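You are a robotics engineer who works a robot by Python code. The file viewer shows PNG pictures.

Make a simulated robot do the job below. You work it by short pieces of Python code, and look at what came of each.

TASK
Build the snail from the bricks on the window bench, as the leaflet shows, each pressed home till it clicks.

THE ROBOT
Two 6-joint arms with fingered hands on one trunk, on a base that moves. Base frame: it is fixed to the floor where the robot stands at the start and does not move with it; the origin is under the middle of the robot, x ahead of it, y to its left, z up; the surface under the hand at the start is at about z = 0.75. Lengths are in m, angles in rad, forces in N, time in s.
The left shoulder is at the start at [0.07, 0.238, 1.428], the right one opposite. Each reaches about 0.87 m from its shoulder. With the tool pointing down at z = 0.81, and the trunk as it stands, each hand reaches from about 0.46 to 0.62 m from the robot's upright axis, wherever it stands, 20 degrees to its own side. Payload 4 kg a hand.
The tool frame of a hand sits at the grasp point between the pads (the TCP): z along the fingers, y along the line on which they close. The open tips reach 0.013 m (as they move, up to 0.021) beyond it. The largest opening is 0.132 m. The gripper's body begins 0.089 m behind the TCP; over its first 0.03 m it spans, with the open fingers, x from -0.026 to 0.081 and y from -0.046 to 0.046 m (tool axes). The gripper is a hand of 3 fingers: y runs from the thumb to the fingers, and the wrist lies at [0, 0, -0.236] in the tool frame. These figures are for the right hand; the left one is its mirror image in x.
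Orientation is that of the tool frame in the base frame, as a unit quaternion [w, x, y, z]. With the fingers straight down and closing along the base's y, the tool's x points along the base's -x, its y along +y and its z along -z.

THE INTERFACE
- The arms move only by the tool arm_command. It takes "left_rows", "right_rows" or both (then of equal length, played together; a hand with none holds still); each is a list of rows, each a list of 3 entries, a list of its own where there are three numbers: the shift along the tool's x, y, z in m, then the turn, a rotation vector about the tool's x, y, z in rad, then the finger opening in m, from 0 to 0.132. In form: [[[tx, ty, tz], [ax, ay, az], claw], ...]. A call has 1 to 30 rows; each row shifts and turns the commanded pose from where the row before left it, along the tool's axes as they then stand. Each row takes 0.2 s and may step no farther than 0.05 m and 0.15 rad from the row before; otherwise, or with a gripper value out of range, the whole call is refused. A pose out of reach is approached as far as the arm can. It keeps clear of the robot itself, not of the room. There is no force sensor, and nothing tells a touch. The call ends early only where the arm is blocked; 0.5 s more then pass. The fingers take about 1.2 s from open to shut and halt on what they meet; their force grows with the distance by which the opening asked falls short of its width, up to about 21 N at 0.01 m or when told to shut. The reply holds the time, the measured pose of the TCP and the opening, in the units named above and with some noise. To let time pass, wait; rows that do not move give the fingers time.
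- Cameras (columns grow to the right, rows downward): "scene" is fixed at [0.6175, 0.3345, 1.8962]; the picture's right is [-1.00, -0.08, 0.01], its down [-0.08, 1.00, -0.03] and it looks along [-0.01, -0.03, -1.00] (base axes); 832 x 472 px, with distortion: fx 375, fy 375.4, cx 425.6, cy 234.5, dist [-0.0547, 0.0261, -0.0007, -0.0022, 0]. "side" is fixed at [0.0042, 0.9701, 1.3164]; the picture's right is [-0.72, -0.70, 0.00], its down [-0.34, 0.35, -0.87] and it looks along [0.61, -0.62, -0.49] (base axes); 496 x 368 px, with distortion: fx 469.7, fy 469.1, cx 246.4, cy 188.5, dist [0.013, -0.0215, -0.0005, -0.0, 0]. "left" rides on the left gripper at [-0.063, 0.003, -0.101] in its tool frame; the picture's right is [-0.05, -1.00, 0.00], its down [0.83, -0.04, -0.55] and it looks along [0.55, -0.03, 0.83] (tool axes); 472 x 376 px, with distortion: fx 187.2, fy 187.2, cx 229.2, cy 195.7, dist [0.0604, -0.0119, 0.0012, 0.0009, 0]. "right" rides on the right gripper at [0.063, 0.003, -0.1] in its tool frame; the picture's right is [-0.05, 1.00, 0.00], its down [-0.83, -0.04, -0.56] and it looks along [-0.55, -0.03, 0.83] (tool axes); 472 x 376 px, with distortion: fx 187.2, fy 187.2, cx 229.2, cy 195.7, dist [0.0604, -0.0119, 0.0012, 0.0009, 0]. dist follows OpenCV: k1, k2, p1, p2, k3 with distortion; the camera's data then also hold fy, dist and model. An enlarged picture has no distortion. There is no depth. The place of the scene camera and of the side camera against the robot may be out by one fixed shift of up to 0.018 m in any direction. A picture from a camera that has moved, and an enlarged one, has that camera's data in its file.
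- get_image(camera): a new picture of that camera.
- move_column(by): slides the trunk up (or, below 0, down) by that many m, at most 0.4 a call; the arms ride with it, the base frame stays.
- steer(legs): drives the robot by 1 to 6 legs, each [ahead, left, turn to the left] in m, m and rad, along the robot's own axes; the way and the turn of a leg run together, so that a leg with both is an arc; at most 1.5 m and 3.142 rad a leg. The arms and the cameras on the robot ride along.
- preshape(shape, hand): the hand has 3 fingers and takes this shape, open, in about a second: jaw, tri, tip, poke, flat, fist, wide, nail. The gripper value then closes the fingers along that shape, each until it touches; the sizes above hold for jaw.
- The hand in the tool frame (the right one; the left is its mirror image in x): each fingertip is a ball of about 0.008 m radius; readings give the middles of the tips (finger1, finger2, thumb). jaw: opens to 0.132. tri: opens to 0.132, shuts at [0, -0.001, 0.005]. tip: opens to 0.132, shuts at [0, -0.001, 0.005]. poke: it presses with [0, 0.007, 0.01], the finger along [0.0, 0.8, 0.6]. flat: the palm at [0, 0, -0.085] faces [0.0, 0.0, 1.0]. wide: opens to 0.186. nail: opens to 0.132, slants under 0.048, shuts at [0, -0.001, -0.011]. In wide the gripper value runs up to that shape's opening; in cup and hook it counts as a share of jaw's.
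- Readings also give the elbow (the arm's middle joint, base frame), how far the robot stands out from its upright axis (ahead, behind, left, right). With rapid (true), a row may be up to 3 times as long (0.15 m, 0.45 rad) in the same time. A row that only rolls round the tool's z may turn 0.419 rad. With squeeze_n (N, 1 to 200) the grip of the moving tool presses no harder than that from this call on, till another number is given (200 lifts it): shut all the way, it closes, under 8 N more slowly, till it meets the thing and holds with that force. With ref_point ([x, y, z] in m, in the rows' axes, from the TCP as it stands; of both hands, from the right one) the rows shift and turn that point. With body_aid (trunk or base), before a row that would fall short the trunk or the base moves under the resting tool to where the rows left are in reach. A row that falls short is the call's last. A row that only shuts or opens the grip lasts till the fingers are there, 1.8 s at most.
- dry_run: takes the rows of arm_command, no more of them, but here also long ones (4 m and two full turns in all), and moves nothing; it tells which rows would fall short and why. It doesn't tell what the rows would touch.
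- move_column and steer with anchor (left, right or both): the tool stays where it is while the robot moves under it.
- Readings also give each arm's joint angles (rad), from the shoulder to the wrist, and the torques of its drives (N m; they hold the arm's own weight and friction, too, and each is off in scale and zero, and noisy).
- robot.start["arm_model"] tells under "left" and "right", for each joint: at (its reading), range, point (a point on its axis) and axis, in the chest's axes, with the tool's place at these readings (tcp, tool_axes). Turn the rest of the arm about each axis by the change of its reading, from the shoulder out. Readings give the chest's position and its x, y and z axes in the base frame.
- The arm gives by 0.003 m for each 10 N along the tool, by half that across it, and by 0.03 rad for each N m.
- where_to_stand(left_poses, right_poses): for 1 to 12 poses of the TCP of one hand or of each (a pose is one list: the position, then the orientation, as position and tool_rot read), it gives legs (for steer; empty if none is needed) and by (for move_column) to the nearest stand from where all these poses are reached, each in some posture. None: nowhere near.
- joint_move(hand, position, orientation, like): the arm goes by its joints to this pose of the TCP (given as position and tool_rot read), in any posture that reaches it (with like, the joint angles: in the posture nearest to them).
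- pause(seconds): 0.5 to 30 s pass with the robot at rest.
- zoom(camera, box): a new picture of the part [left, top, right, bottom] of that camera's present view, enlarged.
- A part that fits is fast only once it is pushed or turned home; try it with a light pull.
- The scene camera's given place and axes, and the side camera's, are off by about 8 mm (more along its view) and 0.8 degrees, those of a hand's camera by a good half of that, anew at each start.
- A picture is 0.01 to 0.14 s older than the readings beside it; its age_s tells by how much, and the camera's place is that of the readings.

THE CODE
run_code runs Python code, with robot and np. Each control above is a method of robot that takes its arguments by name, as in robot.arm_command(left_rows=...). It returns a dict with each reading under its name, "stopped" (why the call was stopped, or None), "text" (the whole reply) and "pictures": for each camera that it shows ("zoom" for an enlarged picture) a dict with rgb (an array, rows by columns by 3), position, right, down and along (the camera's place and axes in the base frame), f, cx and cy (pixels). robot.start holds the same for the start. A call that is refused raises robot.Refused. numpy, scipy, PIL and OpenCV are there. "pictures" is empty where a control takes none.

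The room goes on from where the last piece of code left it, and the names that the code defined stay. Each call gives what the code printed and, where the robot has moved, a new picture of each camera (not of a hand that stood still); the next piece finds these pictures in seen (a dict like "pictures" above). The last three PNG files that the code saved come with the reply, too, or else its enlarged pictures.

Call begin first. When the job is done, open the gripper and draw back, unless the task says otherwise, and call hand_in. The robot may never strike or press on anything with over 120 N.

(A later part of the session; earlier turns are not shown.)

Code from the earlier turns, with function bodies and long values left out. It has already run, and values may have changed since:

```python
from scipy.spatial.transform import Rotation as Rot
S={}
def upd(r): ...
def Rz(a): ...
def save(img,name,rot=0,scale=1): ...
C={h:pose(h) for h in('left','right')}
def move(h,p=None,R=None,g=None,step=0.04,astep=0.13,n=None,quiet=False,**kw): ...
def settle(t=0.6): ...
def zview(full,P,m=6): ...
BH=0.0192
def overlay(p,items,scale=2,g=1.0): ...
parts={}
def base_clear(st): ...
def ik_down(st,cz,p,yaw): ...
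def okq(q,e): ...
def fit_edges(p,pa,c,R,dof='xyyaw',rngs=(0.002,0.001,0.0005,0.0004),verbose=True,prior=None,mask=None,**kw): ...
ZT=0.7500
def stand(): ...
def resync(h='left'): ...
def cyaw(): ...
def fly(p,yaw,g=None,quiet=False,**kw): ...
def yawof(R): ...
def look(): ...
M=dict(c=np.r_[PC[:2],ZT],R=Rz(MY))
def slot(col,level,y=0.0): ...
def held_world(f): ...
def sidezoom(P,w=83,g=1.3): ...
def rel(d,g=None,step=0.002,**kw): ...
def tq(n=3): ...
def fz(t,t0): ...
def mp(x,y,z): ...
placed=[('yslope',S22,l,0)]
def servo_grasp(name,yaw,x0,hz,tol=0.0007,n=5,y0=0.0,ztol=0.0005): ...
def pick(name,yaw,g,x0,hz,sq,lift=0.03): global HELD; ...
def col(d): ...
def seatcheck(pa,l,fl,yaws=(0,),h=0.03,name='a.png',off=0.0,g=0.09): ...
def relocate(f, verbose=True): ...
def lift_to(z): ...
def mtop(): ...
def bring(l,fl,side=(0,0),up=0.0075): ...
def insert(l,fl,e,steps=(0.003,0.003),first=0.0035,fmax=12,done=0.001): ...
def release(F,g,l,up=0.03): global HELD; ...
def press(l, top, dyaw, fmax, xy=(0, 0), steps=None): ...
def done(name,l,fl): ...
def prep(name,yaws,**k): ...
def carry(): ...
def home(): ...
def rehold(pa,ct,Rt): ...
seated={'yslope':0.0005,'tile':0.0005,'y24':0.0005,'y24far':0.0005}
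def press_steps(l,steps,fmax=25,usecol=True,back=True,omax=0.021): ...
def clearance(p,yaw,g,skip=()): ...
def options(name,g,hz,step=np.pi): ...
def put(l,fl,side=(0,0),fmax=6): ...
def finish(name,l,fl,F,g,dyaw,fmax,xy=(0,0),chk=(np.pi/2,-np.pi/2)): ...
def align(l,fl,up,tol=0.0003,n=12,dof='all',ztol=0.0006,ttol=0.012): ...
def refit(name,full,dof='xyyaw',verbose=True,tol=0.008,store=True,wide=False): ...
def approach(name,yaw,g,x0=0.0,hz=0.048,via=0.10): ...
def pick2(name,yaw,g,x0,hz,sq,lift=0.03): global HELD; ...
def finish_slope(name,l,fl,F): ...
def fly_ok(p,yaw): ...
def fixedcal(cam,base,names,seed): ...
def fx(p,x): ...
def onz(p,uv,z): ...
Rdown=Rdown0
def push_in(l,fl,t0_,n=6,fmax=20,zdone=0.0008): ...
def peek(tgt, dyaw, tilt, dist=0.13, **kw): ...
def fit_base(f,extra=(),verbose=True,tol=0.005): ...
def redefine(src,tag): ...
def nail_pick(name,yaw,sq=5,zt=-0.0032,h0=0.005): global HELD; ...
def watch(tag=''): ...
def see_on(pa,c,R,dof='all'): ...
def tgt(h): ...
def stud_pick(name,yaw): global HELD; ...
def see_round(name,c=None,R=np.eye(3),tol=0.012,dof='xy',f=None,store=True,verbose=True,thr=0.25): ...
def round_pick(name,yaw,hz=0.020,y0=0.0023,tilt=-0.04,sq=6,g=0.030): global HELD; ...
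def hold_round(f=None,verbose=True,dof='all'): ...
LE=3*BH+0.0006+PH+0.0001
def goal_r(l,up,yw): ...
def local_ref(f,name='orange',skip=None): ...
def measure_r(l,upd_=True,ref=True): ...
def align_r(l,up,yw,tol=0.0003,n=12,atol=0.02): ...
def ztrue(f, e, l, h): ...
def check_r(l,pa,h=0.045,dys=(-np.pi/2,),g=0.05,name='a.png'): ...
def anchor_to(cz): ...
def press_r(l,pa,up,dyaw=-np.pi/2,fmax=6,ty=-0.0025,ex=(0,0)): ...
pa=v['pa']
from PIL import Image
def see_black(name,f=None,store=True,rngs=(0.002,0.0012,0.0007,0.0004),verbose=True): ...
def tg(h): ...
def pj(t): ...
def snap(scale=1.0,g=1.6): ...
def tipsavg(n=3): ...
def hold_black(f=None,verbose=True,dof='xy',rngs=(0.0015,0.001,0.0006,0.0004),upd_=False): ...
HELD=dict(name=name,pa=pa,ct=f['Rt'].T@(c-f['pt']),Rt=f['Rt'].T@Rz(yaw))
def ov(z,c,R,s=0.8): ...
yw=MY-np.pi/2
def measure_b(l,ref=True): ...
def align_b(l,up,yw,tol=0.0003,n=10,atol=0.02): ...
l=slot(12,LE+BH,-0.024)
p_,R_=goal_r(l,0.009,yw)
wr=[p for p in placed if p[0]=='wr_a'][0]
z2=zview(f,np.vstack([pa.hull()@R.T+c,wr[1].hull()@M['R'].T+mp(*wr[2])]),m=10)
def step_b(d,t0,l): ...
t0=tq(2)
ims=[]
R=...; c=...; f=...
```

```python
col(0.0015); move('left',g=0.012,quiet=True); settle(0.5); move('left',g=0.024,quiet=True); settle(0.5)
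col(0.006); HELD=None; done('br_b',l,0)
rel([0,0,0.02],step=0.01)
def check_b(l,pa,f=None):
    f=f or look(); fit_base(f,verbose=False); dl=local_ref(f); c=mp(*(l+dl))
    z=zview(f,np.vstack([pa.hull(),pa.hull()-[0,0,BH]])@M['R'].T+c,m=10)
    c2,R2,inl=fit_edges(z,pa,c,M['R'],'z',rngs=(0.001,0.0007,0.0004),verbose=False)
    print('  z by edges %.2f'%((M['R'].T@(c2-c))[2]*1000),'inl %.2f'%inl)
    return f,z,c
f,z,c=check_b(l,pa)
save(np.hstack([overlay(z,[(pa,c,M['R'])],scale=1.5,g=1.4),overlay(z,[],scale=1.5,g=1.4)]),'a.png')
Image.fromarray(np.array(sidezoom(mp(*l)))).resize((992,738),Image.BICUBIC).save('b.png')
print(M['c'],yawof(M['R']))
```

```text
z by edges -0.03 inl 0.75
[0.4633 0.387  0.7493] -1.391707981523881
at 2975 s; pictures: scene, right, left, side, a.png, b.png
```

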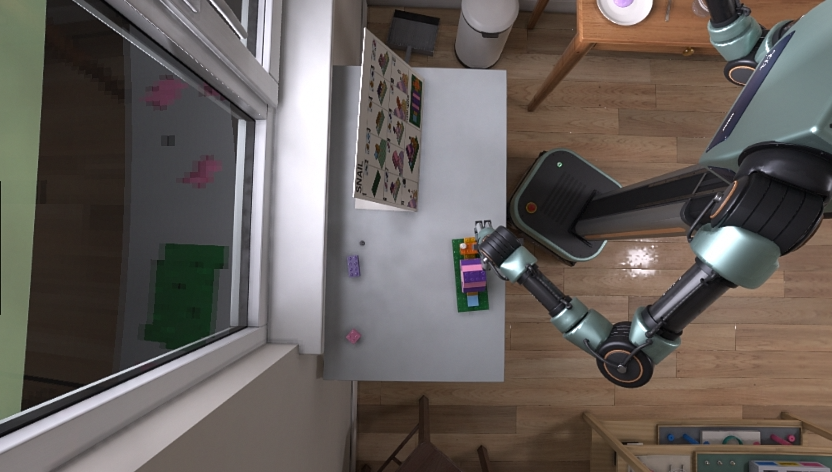

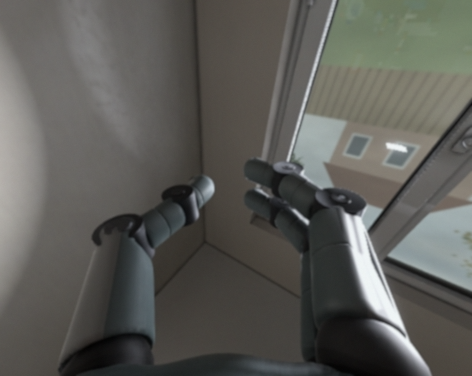

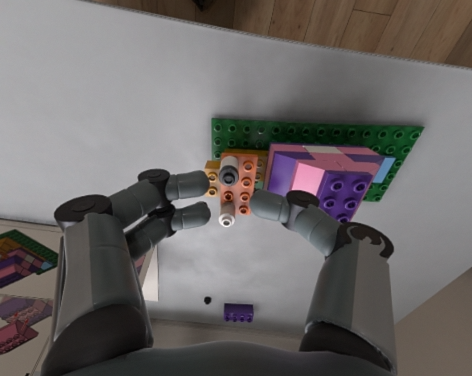

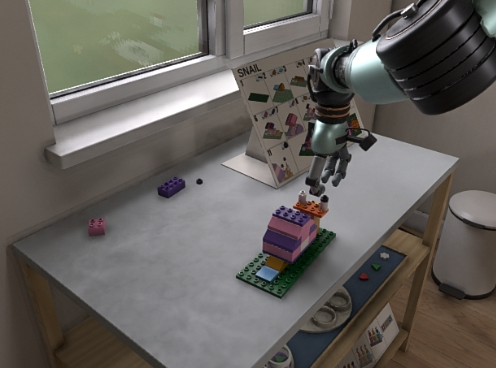

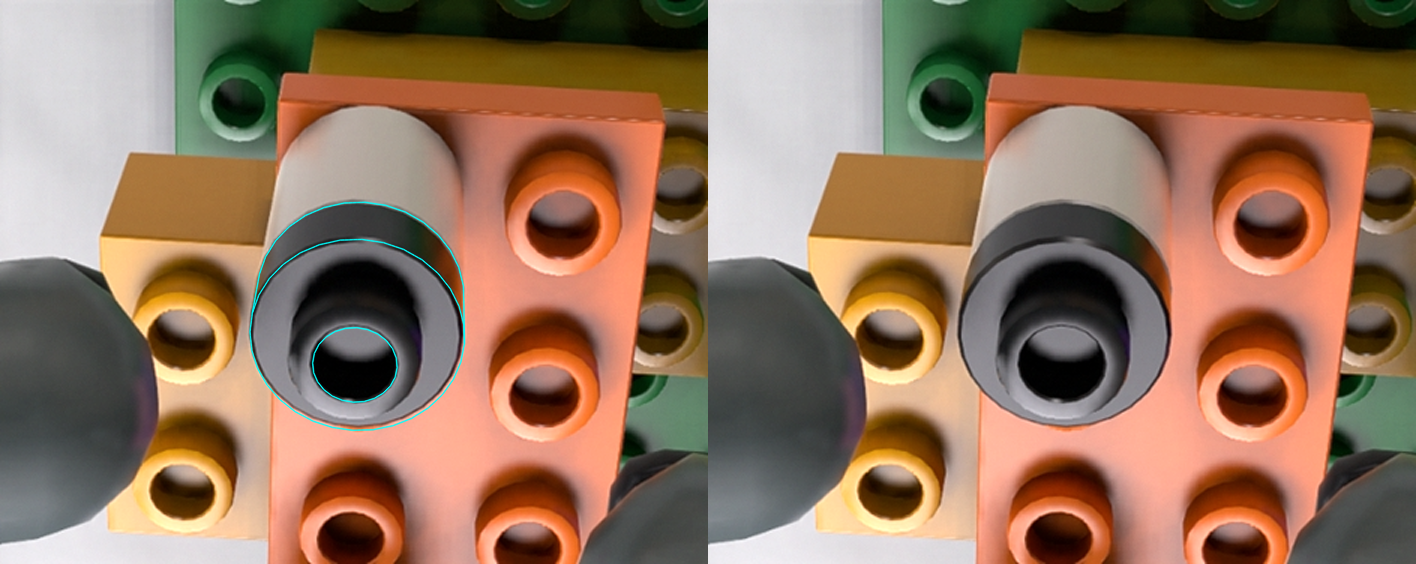

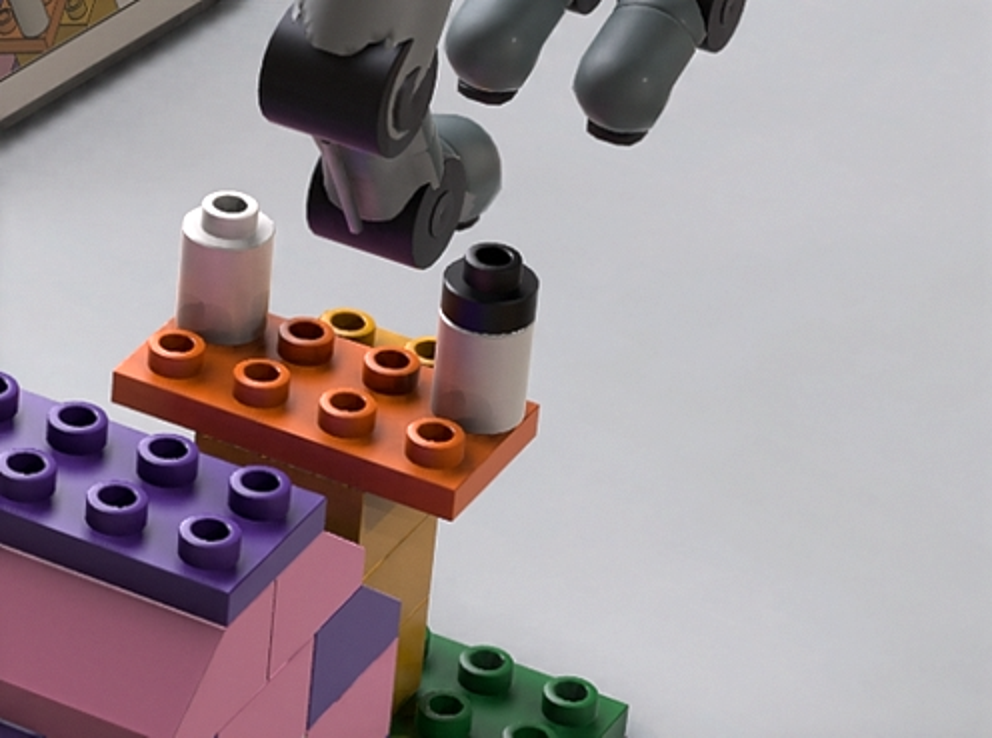

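```python
seated['br_b']=0.0
print({k:(np.round(x['c'],4),x.get('yaw')) for k,x in parts.items()})
eye=mp(*slot(12,LE+BH,0.024))
for st in [(0.04,0.28,-1.0),(0.04,0.22,-0.8),(0.03,0.2,-0.7),(0.03,0.15,-0.6)]:
    print(st)
    for cz,p,yw_ in [(1.27,[0.803,0.324,0.751],-2.6),(1.27,[0.803,0.324,0.79],-2.6),(1.27,[0.70,0.31,0.757],-2.6),(1.27,[0.62,0.30,0.757],-2.97),(1.39,[0.62,0.30,0.757],-2.97),(1.39,[0.62,0.30,0.865],-2.97),(1.39,eye+[0,0,0.02],-2.97),(1.45,eye+[0,0,0.02],-2.97)]:
        q,e=ik_down(st,cz,p,yw_); print('   ',cz,np.round(p,3),np.round(q,2),'%.4f'%e,okq(q,e))
print({k:S[k] for k in S if 'stands' in k or 'out' in k or 'ahead' in k})
```

```text
{'br_a': (array([0.8031, 0.3237, 0.75  ]), 0.0), 'spare_k22': (array([0.8002, 0.6002, 0.75  ]), np.float64(0.926202453113488)), 'spare_p24': (array([0.8207, 0.3977, 0.75  ]), np.float64(0.21102015898111448))}
(0.04, 0.28, -1.0)
    1.27 [0.803 0.324 0.751] [ 0.16  0.92  0.    0.9   0.94 -1.32 -0.57] 0.0000 True
    1.27 [0.803 0.324 0.79 ] [ 0.07  1.01  0.    1.04  1.04 -1.37 -0.48] 0.0000 True
    1.27 [0.7   0.31  0.757] [-0.35  1.1   0.    1.49  1.13 -1.19 -0.11] 0.0000 True
    1.27 [0.62  0.3   0.757] [-1.18  1.95  0.    1.79  1.4  -0.37  0.18] 0.0000 False
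    1.39 [0.62  0.3   0.757] [-0.3   0.69  0.    1.38  0.74 -1.13 -0.53] 0.0000 True
    1.39 [0.62  0.3   0.865] [-0.55  1.11  0.    1.76  1.02 -1.11 -0.22] 0.0000 True
    1.39 [0.503 0.305 0.859] [-0.77  1.02  0.    2.07  0.75 -1.13  0.07] 0.0000 True
    1.45 [0.503 0.305 0.859] [-0.63  0.71  0.    1.88  0.61 -1.18 -0.19] 0.0000 True
(0.04, 0.22, -0.8)
    1.27 [0.803 0.324 0.751] [ 0.46  0.73  0.    0.73  0.65 -1.38 -0.76] 0.0000 True
    1.27 [0.803 0.324 0.79 ] [ 0.4   0.79  0.    0.91  0.72 -1.48 -0.69] 0.0000 True
    1.27 [0.7   0.31  0.757] [-0.04  0.84  0.    1.41  0.86 -1.43 -0.35] 0.0000 True
    1.27 [0.62  0.3   0.757] [-0.29  0.9   0.    1.73  0.87 -1.38 -0.47] 0.0000 True
    1.39 [0.62  0.3   0.757] [-0.13  0.58  0.    1.32  0.62 -1.23 -0.75] 0.0000 True
    1.39 [0.62  0.3   0.865] [-0.28  0.86  0.    1.7   0.84 -1.38 -0.5 ] 0.0000 True
    1.39 [0.503 0.305 0.859] [-1.39  2.3   0.    2.03  0.38 -0.37  1.35] 0.0000 False
    1.45 [0.503 0.305 0.859] [-0.51  0.62  0.    1.84  0.56 -1.29 -0.44] 0.0000 True
(0.03, 0.2, -0.7)
    1.27 [0.803 0.324 0.751] [ 0.76  0.61  0.    0.4   0.45 -1.29 -0.91] 0.0000 True
    1.27 [0.803 0.324 0.79 ] [ 0.64  0.66  0.    0.69  0.51 -1.46 -0.82] 0.0000 True
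    1.27 [0.7   0.31  0.757] [ 0.15  0.7   0.    1.3   0.69 -1.52 -0.5 ] 0.0000 True
    1.27 [0.62  0.3   0.757] [-0.11  0.74  0.    1.65  0.73 -1.52 -0.65] 0.0000 True
    1.39 [0.62  0.3   0.757] [ 0.    0.5   0.    1.22  0.53 -1.27 -0.87] 0.0000 True
    1.39 [0.62  0.3   0.865] [-0.1   0.71  0.    1.61  0.71 -1.5  -0.67] 0.0000 True
    1.39 [0.503 0.305 0.859] [-0.45  0.72  0.    1.97  0.64 -1.44 -0.44] 0.0000 True
    1.45 [0.503 0.305 0.859] [-0.39  0.55  0.    1.78  0.51 -1.36 -0.59] 0.0000 True
(0.03, 0.15, -0.6)
    1.27 [0.803 0.324 0.751] [ 0.91  0.56  0.    0.19  0.35 -1.19 -1.02] 0.0079 False
    1.27 [0.803 0.324 0.79 ] [ 0.81  0.59  0.    0.47  0.4  -1.39 -0.96] 0.0000 True
    1.27 [0.7   0.31  0.757] [ 0.24  0.64  0.    1.23  0.62 -1.53 -0.63] 0.0000 True
    1.27 [0.62  0.3   0.757] [-0.05  0.7   0.    1.6   0.7  -1.55 -0.78] 0.0000 True
    1.39 [0.62  0.3   0.757] [ 0.06  0.48  0.    1.17  0.51 -1.28 -0.99] 0.0000 True
    1.39 [0.62  0.3   0.865] [-0.04  0.67  0.    1.56  0.67 -1.52 -0.8 ] 0.0000 True
    1.39 [0.503 0.305 0.859] [-0.42  0.74  0.    1.94  0.67 -1.43 -0.55] 0.0000 True
    1.45 [0.503 0.305 0.859] [-0.37  0.56  0.    1.75  0.54 -1.36 -0.7 ] 0.0000 True
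{'stands out': [0.574, 0.269, 0.573, 0.319], 'right hand out of reach, approached as far as the arm can': 'row 1 (row 1: joint 5 at its end (1 is at the shoulder); short by 0.036 m and 0.017 rad)', "right joints allow a turn about the tool's z of": [4.538, -1.396], "left joints allow a turn about the tool's z of": [2.269, -3.665], 'left hand out of reach, approached as far as the arm can': "row 12 (row 12: the arm would meet the robot's body; short by 0.012 m and 0.122 rad)"}
at 2975 s; pictures: none, as the robot has not moved
```

```python
lift_to(0.905); fly([0.61,0.34,0.905],-2.6,quiet=True)
st=(0.04,0.23,-0.8); x,y,h=stand()
mid=(st[0],st[1],h)
for nm,mid in (('tr',(st[0],st[1],h)),('rt',(x,y,st[2]))):
    path=[np.array(a)+(np.array(b)-a)*s_ for a,b in(((x,y,h),mid),(mid,st)) for s_ in np.linspace(0,1,8)]
    print(nm,round(min(base_clear(s_) for s_ in path),3),all(okq(*ik_down(s_,1.39,[0.61,0.34,0.905],-2.6)) for s_ in path))
print(base_clear(st),S['left_joint angles'])
```

```text
tr 0.03 True
rt 0.031 False
0.03142315976425926 [0.136, 0.829, 0.0, 1.3, 0.824, -1.525, -0.737]
at 2978 s; pictures: scene, left, side
```

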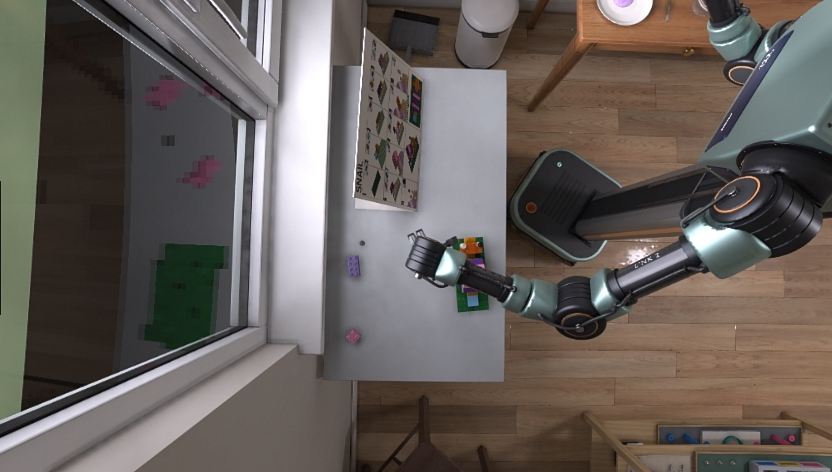

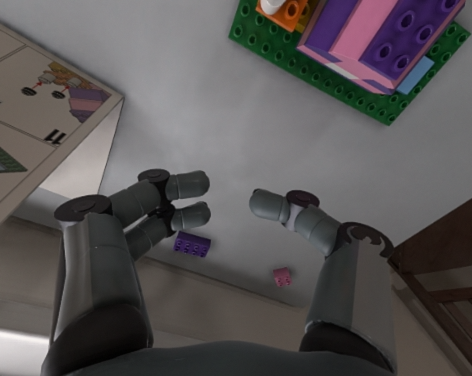

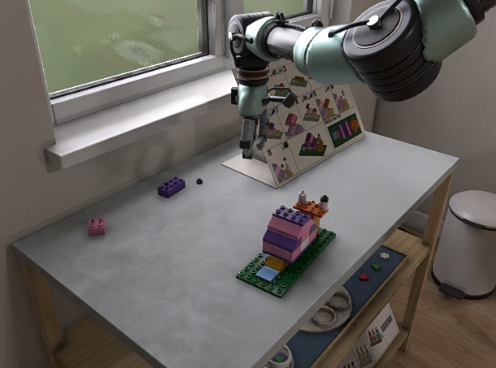

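```python
st=(0.032,0.24,-0.85); print(base_clear(st))
for cz,p,yw_ in [(1.27,[0.808,0.324,0.751],-2.6),(1.39,[0.66,0.32,0.79],-2.6),(1.27,[0.72,0.32,0.79],-2.6),(1.45,eye+[0,0,0.02],-2.97)]:
    q,e=ik_down(st,cz,p,yw_); print('   ',cz,np.round(p,3),np.round(q,2),'%.4f'%e,okq(q,e))
x,y,h=stand(); e=Rz(h).T@np.array([st[0]-x,st[1]-y,0])
r=upd(robot.steer(legs=[[float(e[0]),float(e[1]),0.0]],anchor='left')); print(r['stopped'],stand()); resync()
assert not r['stopped']
r=upd(robot.steer(legs=[[0.0,0.0,float(st[2]-stand()[2])]],anchor='left')); print(r['stopped'],stand()); resync()
print(C['left'][0],cyaw(),S['left_joint angles'],base_clear(stand()))
```

```text
0.04023291057969226
    1.27 [0.808 0.324 0.751] [ 0.5   0.75  0.    0.65  0.66 -1.35 -0.77] 0.0000 True
    1.39 [0.66 0.32 0.79] [-0.11  0.71  0.    1.28  0.76 -1.25 -0.38] 0.0000 True
    1.27 [0.72 0.32 0.79] [-0.04  0.96  0.    1.39  0.98 -1.43 -0.33] 0.0000 True
    1.45 [0.503 0.305 0.859] [-0.51  0.63  0.    1.83  0.57 -1.28 -0.39] 0.0000 True
None (0.0337, 0.2365, -0.499)
None (0.0358, 0.2378, -0.844)
[0.61   0.3412 0.9041] -2.5981397384801923 [-0.799, 1.559, 0.0, 1.859, 1.278, -0.819, 0.215] 0.036370752479223764
at 2987 s; pictures: scene, right, side
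```

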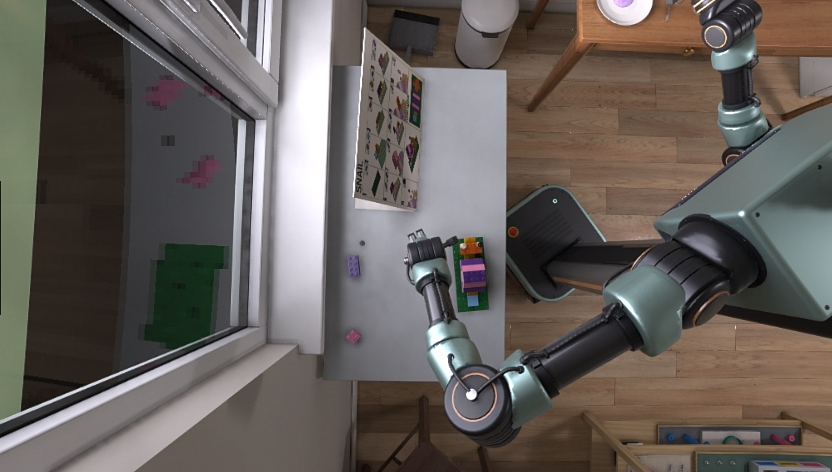

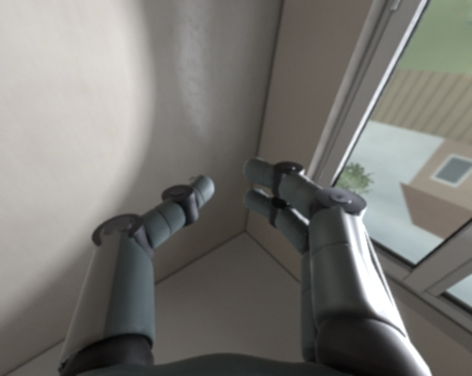

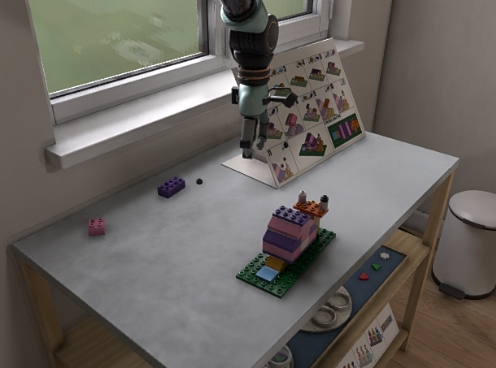

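```python
print(fly_ok([0.67,0.34,0.80],-2.6)[:300])
fly([0.67,0.34,0.80],-2.6,step=0.012); print(S['left_joint angles'])
anchor_to(1.33); fly([0.73,0.335,0.795],-2.6,step=0.02); anchor_to(1.30); print(S['left_joint angles'])
name='br_a'; v=parts[name]; pa=v['pa']; yaw=-2.6
fly([0.775,0.325,0.795],-2.6,step=0.02)
f,z,c,inl=see_black(name,rngs=(0.004,0.002,0.001,0.0005),store=False)
save(overlay(z,[(pa,c,np.eye(3))],scale=1.3,g=1.5),'a.png'); print(S['left_joint angles'])
```

```text
every row is in reach
left fingertips at the last pose, as now bent (base frame): [[0.669, 0.316, 0.812], [0.69, 0.328, 0.812], [0.658, 0.357, 0.813]]
left at [0.6687 0.3408 0.8008] err mm [-1.3  0.8  0.8] rot err [0.002 0.001 0.005] grip 0.0237 t 2989.7
[-0.166, 0.789, 0.0, 1.325, 0.834, -1.236, -0.367]
left at [0.7292 0.3358 0.7937] err mm [-0.8  0.8 -1.3] rot err [0.002 0.001 0.003] grip 0.0237 t 2993.4
[-0.021, 0.918, 0.0, 1.299, 0.941, -1.386, -0.41]
left at [0.7748 0.3247 0.7951] err mm [-0.2 -0.3  0.1] rot err [0.    0.006 0.001] grip 0.0237 t 2996.2
  br_a [0.8031 0.3264 0.75  ] inl 0.62 in tool [23.18 14.33 46.17] tcp z 46.27
[0.23, 0.827, 0.0, 1.031, 0.812, -1.429, -0.574]
at 2997 s; pictures: scene, right, left, side, a.png
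```

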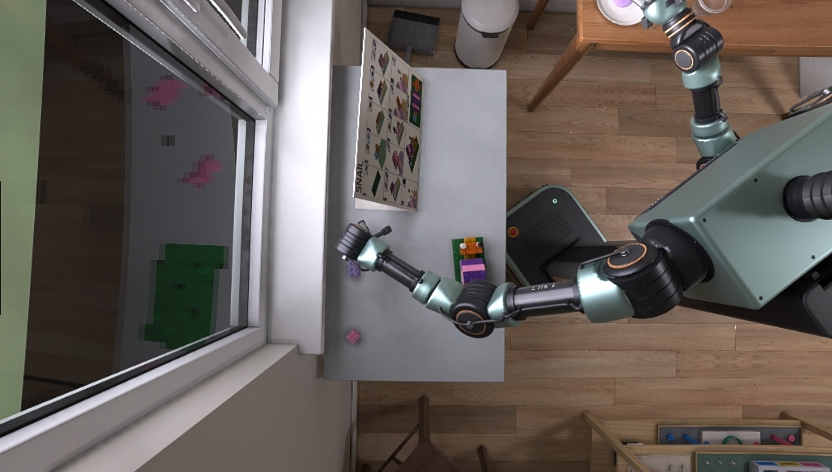

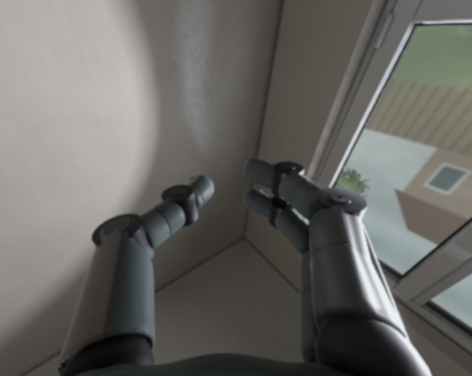

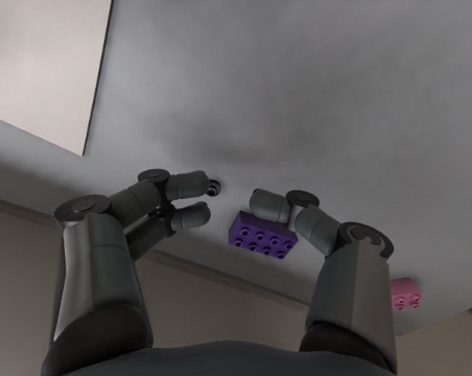

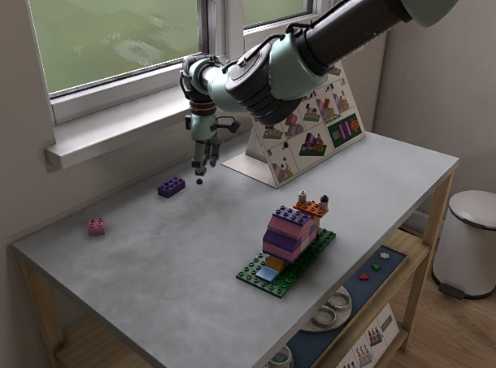

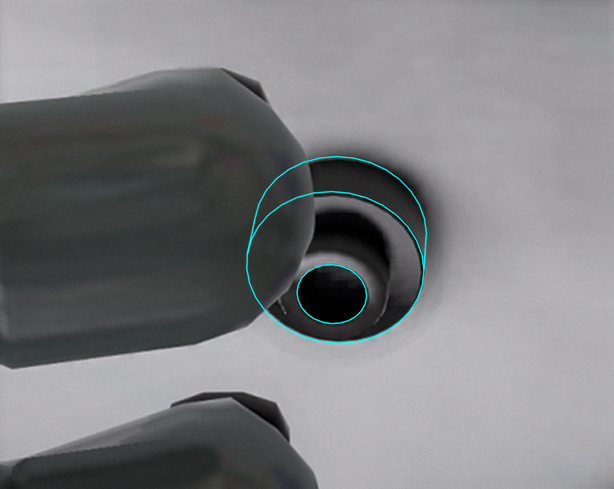

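```python
print({k:S[k] for k in S if 'right' in k and ('elbow' in k or 'position' in k)})
v['c']=np.r_[c[:2],ZT]; x0,y0=-0.0025,0.0
Rg=Rdown(yaw)@Rot.from_rotvec([-0.04,0,0]).as_matrix()
move('left',tg(0.032),Rg,g=0.022,step=0.008,quiet=True); see_black(name)
anchor_to(1.285)
move('left',tg(0.010),Rg,step=0.008,quiet=True)
for i in range(7):
    f,z,c,inl=see_black(name,rngs=(0.0012,0.0007,0.0004)); e=tg(0.008)-f['pt']; print('  err',np.round(Rdown(yaw).T@e*1000,2))
    if np.abs(e[:2]).max()<0.0005 and abs(e[2])<0.0015: break
    if i<6: move('left',tg(0.008),Rg,step=0.008,quiet=True)
save(overlay(z,[(pa,c,np.eye(3))],scale=1.3,g=1.5),'a.png'); print(S['left_joint angles'],tipsavg(1))
Image.fromarray(np.array(sidezoom(f['pt']))).save('b.png')
```

```text
{'right_position': [0.2212, -0.3389, 1.1518], 'right_elbow': [-0.1387, 0.0307, 0.9824]}
  br_a [0.8028 0.3251 0.75  ] inl 0.57 in tool [-2.67 -1.99 31.84] tcp z 31.89
  br_a [0.802  0.3257 0.75  ] inl 0.57 in tool [-2.59 -0.45  9.99] tcp z 9.99
  err [-0.1  -0.1   1.99]
  br_a [0.8025 0.3259 0.75  ] inl 0.74 in tool [-2.63 -1.42  9.49] tcp z 9.55
  err [-0.08 -1.04  1.55]
  br_a [0.803  0.3254 0.75  ] inl 0.73 in tool [-2.21  0.06  7.06] tcp z 7.05
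  err [ 0.3   0.4  -0.95]
[0.38, 0.778, 0.0, 0.778, 0.761, -1.323, -0.726] ([[-11.3, 18.8, -10.9], [12.4, 19.2, -11.0], [-0.3, -19.8, -11.6]], np.float64(23.3), array([804. , 326.7,   7.2]))
at 3005 s; pictures: scene, right, left, side, a.png, b.png
```

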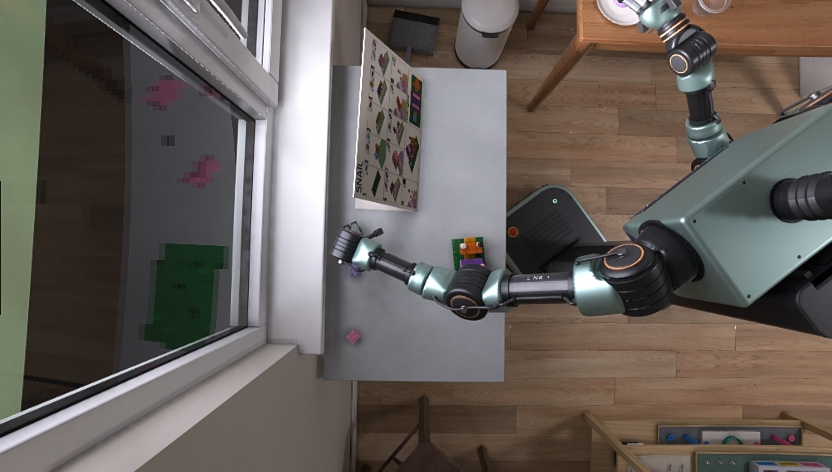

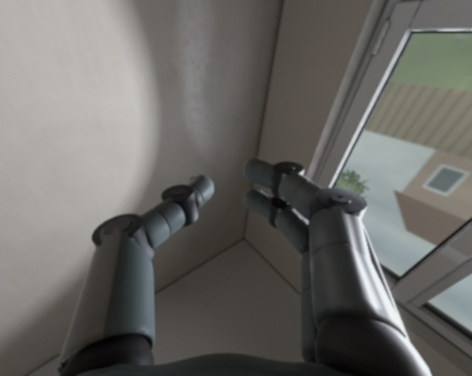

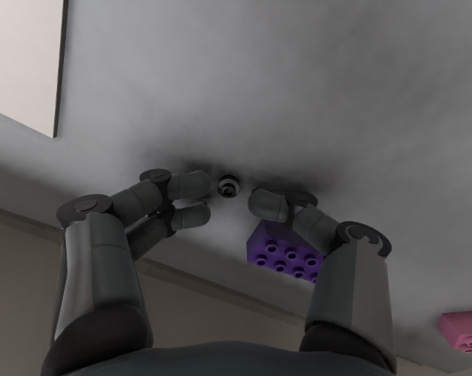

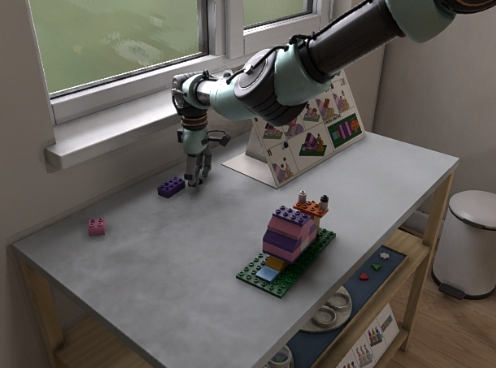

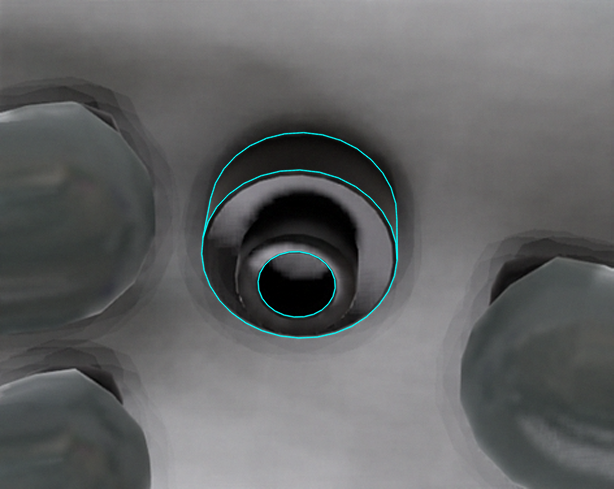

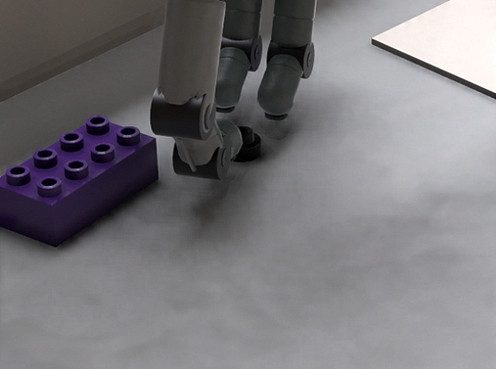

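```python
col(0.0013-(f['pt'][2]-ZT)); f,z,c,inl=see_black(name,rngs=(0.001,0.0007,0.0004)); print(tipsavg(2))
move('left',g=0.012,quiet=True); f,z,i1=snap(); print(tipsavg(1))
move('left',g=0.008,quiet=True); f,z,i2=snap(); print(tipsavg(1))
move('left',g=0.004,quiet=True); f,z,i3=snap(); print(tipsavg(2))
Image.fromarray(np.hstack([i1,i2,i3])).save('a.png')
zt=(f['Rt'].T@(np.r_[f['pt'][:2],ZT]-f['pt']))[2]
HELD=dict(name=name,pa=pa,ct=np.array([-0.0005,0.001,zt]),Rt=f['Rt'].T@Rz(yaw))
f,z,c,R,inl=hold_black(rngs=(0.0015,0.001,0.0006,0.0004),upd_=True); ims=[ov(z,c,R,1.0)]
col(0.004); f,z,c,R,inl=hold_black(rngs=(0.001,0.0006,0.0004)); ims.append(ov(z,c,R,1.0))
col(0.002); f,z,c,R,inl=hold_black(rngs=(0.001,0.0006,0.0004)); ims.append(ov(z,c,R,1.0))
save(np.hstack(ims),'c.png')
Image.fromarray(np.array(sidezoom(f['pt']))).save('b.png')
```

```text
br_a [0.8023 0.326  0.75  ] inl 0.80 in tool [-2.59  0.53  1.06] tcp z 1.04
([[-11.3, 18.8, -10.9], [12.4, 19.2, -11.0], [-0.3, -19.8, -11.6]], np.float64(23.3), array([803.7, 328.1,   0.6]))
([[-11.9, 12.9, -10.9], [11.8, 14.3, -10.9], [-0.1, -15.2, -11.9]], np.float64(12.2), array([803.7, 328.1,   0.6]))
([[-11.6, 11.9, -10.8], [11.0, 11.7, -11.4], [0.5, -12.8, -12.3]], np.float64(7.6), array([803.7, 328.1,   0.6]))
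([[-11.8, 11.3, -11.3], [12.8, 11.0, -11.7], [0.0, -12.3, -12.3]], np.float64(5.3), array([803.7, 328.2,   1. ]))
  held [-0.14  1.48  1.26] z 0.2 axis [0. 0.] inl 0.72 grip 0.0053 [[-0.0118, 0.0113, -0.0113], [0.0128, 0.011, -0.0117], [0.0, -0.0123, -0.0123]]
  held [-0.02  1.5   1.26] z 4.5 axis [-0.001 -0.001] inl 0.70 grip 0.0053 [[-0.0118, 0.0113, -0.0113], [0.0128, 0.011, -0.0117], [0.0, -0.0123, -0.0123]]
  held [-0.15  1.41  1.26] z 5.8 axis [-0.001  0.001] inl 0.67 grip 0.0053 [[-0.0118, 0.0113, -0.0113], [0.0128, 0.011, -0.0117], [0.0, -0.0123, -0.0123]]
at 3017 s; pictures: scene, left, side, a.png, c.png, b.png
```

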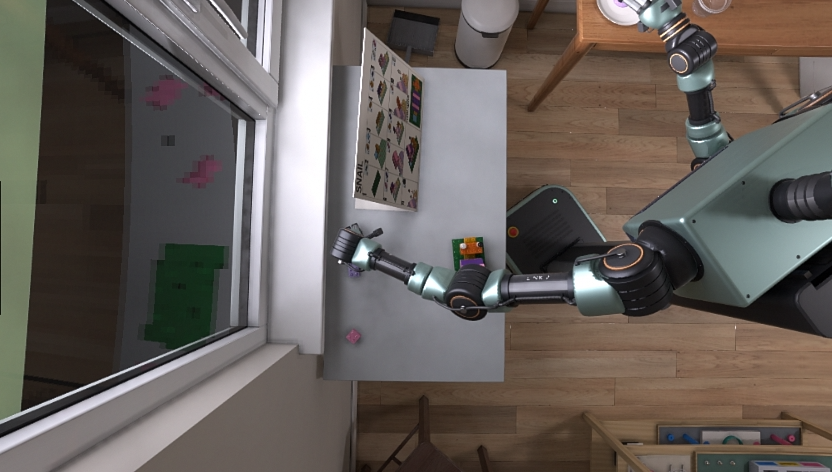

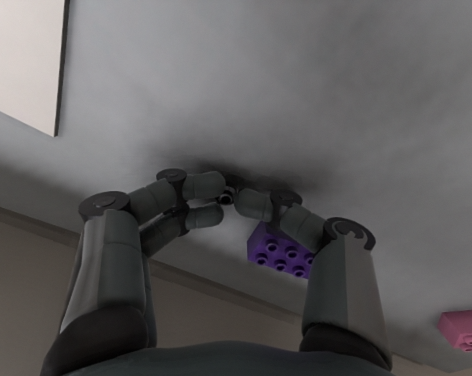

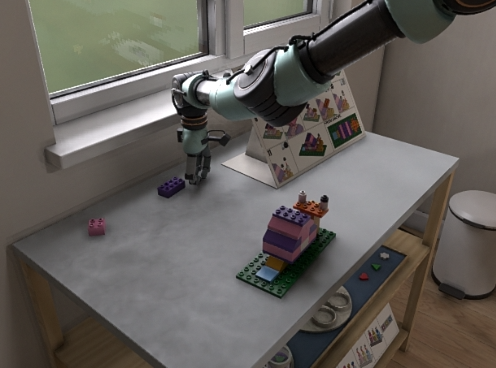

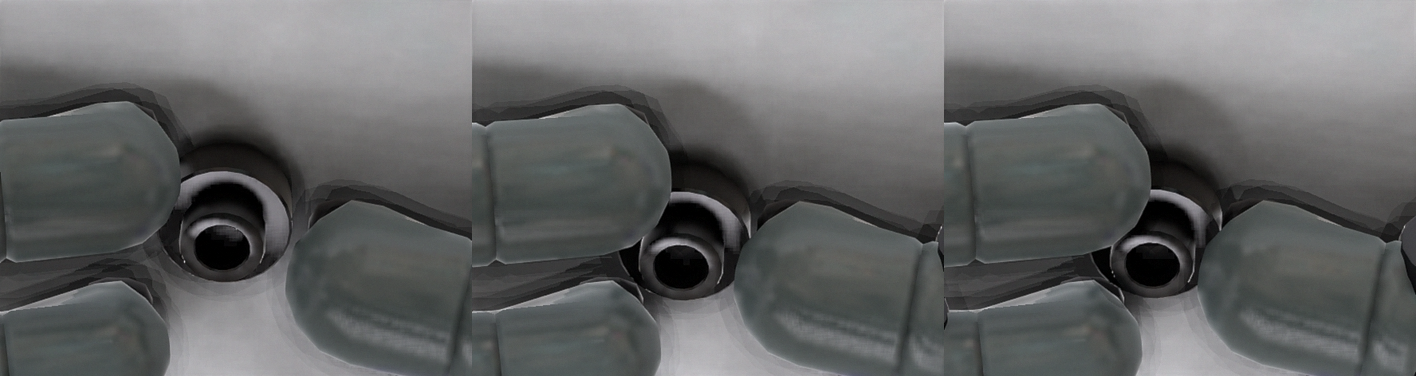

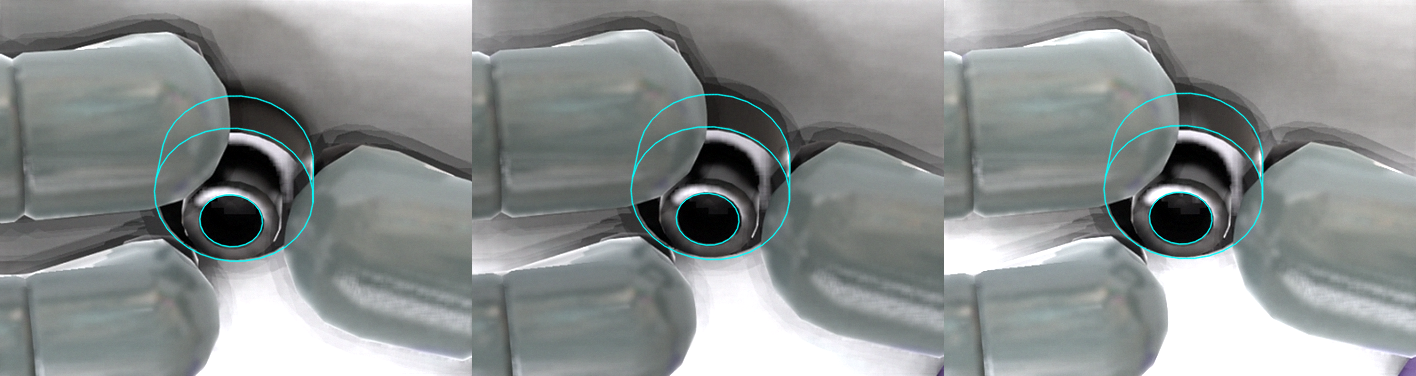

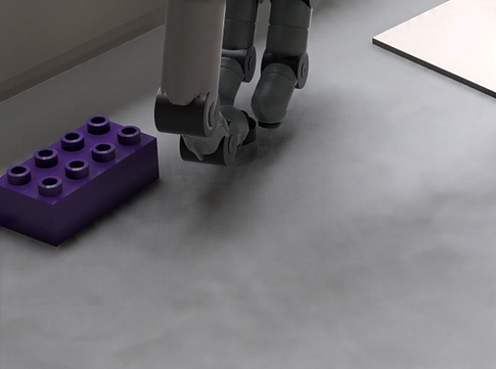

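```python
HELD['ct']=np.array([-0.00012,0.00145,0.00126])
def chk(tag=''):
    f,z,c,R,inl=hold_black(rngs=(0.001,0.0006,0.0004)); sl=f['Rt'].T@(c-f['pt'])-HELD['ct']
    ims.append(ov(z,c,R,0.65)); print('     ',tag,np.round(f['pt'],3),S['left_joint angles'])
    assert inl>0.4 and np.abs(sl).max()<0.0007 and S['left_grip_width']>0.0046,'grip changed'
ims=[]
try:
    col(0.004)
    move('left',[0.76,0.322,0.761],step=0.01,quiet=True); chk()
    move('left',[0.70,0.318,0.761],step=0.01,quiet=True); chk()
    anchor_to(1.36); chk()
    Rg2=Rdown(yw)@Rot.from_rotvec([-0.04,0,0]).as_matrix()
    move('left',[0.635,0.318,0.761],Rg2,step=0.01,astep=0.08,quiet=True); chk()
    anchor_to(1.40); chk()
finally:
    save(np.hstack(ims),'a.png')
```

```text
held [0.13 1.47 1.26] z 9.8 axis [-0.002  0.001] inl 0.70 grip 0.0053 [[-0.0118, 0.0113, -0.0113], [0.0128, 0.011, -0.0117], [0.0, -0.0123, -0.0123]]
       [0.759 0.323 0.761] [0.12, 0.836, 0.0, 1.11, 0.871, -1.34, -0.529]
  held [0.22 1.48 1.26] z 9.3 axis [-0.007  0.004] inl 0.73 grip 0.0053 [[-0.0118, 0.0113, -0.0113], [0.0128, 0.011, -0.0117], [0.0, -0.0123, -0.0123]]
       [0.7   0.318 0.761] [-0.126, 0.902, 0.0, 1.407, 0.944, -1.306, -0.319]
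  held [0.26 1.48 1.26] z 9.0 axis [-0.002  0.001] inl 0.76 grip 0.0053 [[-0.0118, 0.0113, -0.0113], [0.0128, 0.011, -0.0117], [0.0, -0.0123, -0.0123]]
       [0.701 0.318 0.76 ] [-0.007, 0.717, 0.0, 1.141, 0.787, -1.204, -0.482]
  held [0.26 1.45 1.26] z 10.4 axis [-0.002  0.005] inl 0.76 grip 0.0053 [[-0.0118, 0.0113, -0.0113], [0.0128, 0.011, -0.0117], [0.0, -0.0123, -0.0123]]
       [0.633 0.317 0.762] [-0.236, 0.742, 0.0, 1.424, 0.798, -1.196, -0.668]
  held [0.28 1.44 1.26] z 10.4 axis [-0.002  0.006] inl 0.76 grip 0.0052 [[-0.0118, 0.0113, -0.0113], [0.0128, 0.011, -0.0117], [0.0, -0.0123, -0.0123]]
       [0.634 0.317 0.762] [-0.162, 0.648, 0.0, 1.267, 0.733, -1.138, -0.764]
at 3029 s; pictures: scene, right, left, side, a.png
```

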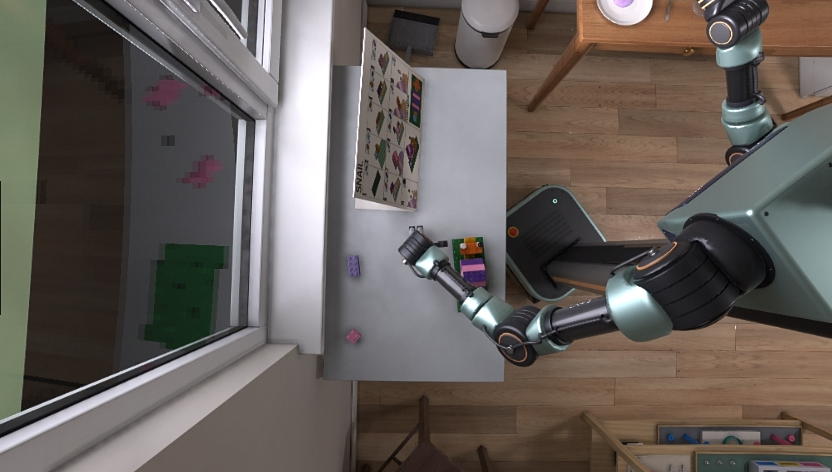

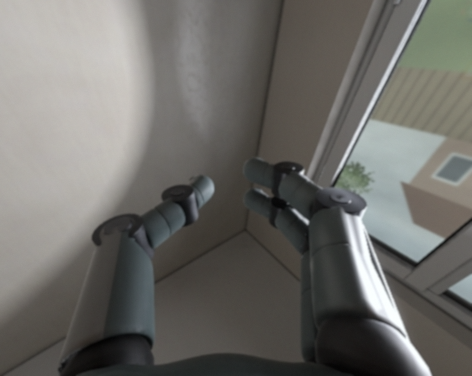

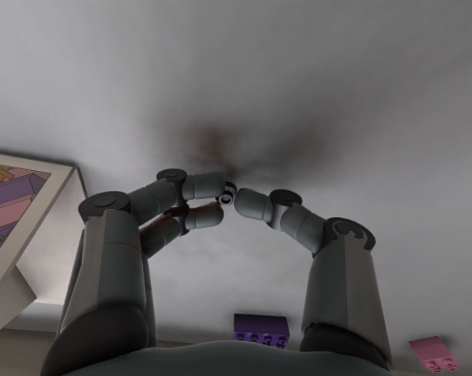

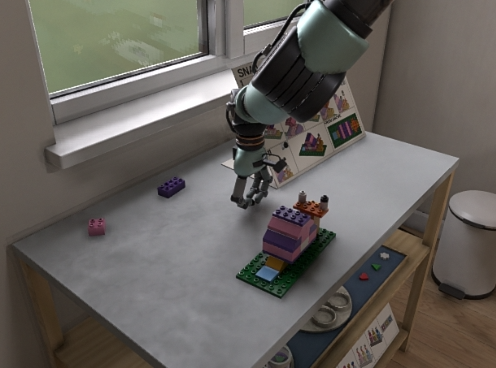

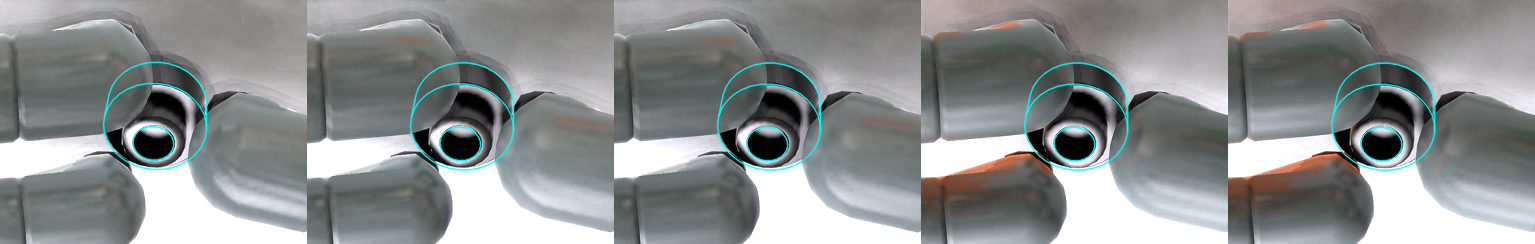

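```python
HELD['ct']=np.array([0.00010,0.00146,0.00126])
l=slot(12,LE+BH,0.024)
col(0.065); move('left',[0.615,0.318,0.868],step=0.012,quiet=True)
p_,R_=goal_r(l,0.024,yw); move('left',p_,R_,step=0.014,quiet=True); print(S['left_joint angles'])
f,z,zb_,e,a=measure_b(l)
p_,R_=goal_r(l,0.010,yw); move('left',p_,R_,step=0.008,quiet=True)
f,z,zb_,e,a=align_b(l,0.008,yw)
pa_,c,R=held_world(f)
wr=[p for p in placed if p[0]=='wr_b'][0]
z2=zview(f,np.vstack([pa.hull()@R.T+c,wr[1].hull()@M['R'].T+mp(*wr[2])]),m=10)
save(np.hstack([overlay(z2,[(pa,c,R),(wr[1],mp(*wr[2]),M['R'],(255,0,0))],scale=1.5,g=1.3),overlay(z2,[],scale=1.5,g=1.3)]),'a.png')
Image.fromarray(np.array(sidezoom(f['pt']))).save('b.png')
```

```text
[-0.545, 0.639, 0.0, 1.826, 0.586, -1.197, -0.408]
  part vs slot mm [ 0.11 -1.82 22.84] axis [ 0.003 -0.003] inl 0.82 slip [ 0.22 -0.07] ref [-0.02  0.05] grip 0.0052
  part vs slot mm [0.34 0.41 9.99] axis [ 0.003 -0.002] inl 0.82 slip [ 0.22 -0.07] ref [-0.05  0.03] grip 0.0052
  part vs slot mm [-0.44  0.34  8.55] axis [ 0.003 -0.003] inl 0.76 slip [ 0.22 -0.07] ref [0.01 0.05] grip 0.0052
  part vs slot mm [ 0.9  -0.01  7.6 ] axis [ 0.003 -0.002] inl 0.79 slip [ 0.23 -0.07] ref [-0.01  0.07] grip 0.0052
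  part vs slot mm [-0.13  0.66  8.43] axis [ 0.003 -0.003] inl 0.76 slip [ 0.22 -0.07] ref [-0.03  0.05] grip 0.0052
  part vs slot mm [-0.1   0.61  8.46] axis [ 0.003 -0.003] inl 0.82 slip [ 0.22 -0.07] ref [-0.    0.04] grip 0.0052
  part vs slot mm [ 0.14 -0.55  7.5 ] axis [ 0.003 -0.002] inl 0.82 slip [ 0.21 -0.08] ref [-0.04  0.05] grip 0.0052
  part vs slot mm [0.53 0.31 7.64] axis [ 0.003 -0.003] inl 0.76 slip [ 0.22 -0.07] ref [-0.03  0.07] grip 0.0052
  part vs slot mm [-0.23 -0.68  7.74] axis [ 0.003 -0.002] inl 0.82 slip [ 0.21 -0.08] ref [-0.03  0.06] grip 0.0052
  part vs slot mm [0.11 0.19 8.9 ] axis [ 0.003 -0.003] inl 0.82 slip [ 0.22 -0.07] ref [-0.01  0.06] grip 0.0052
at 3044 s; pictures: scene, right, left, side, a.png, b.png
```

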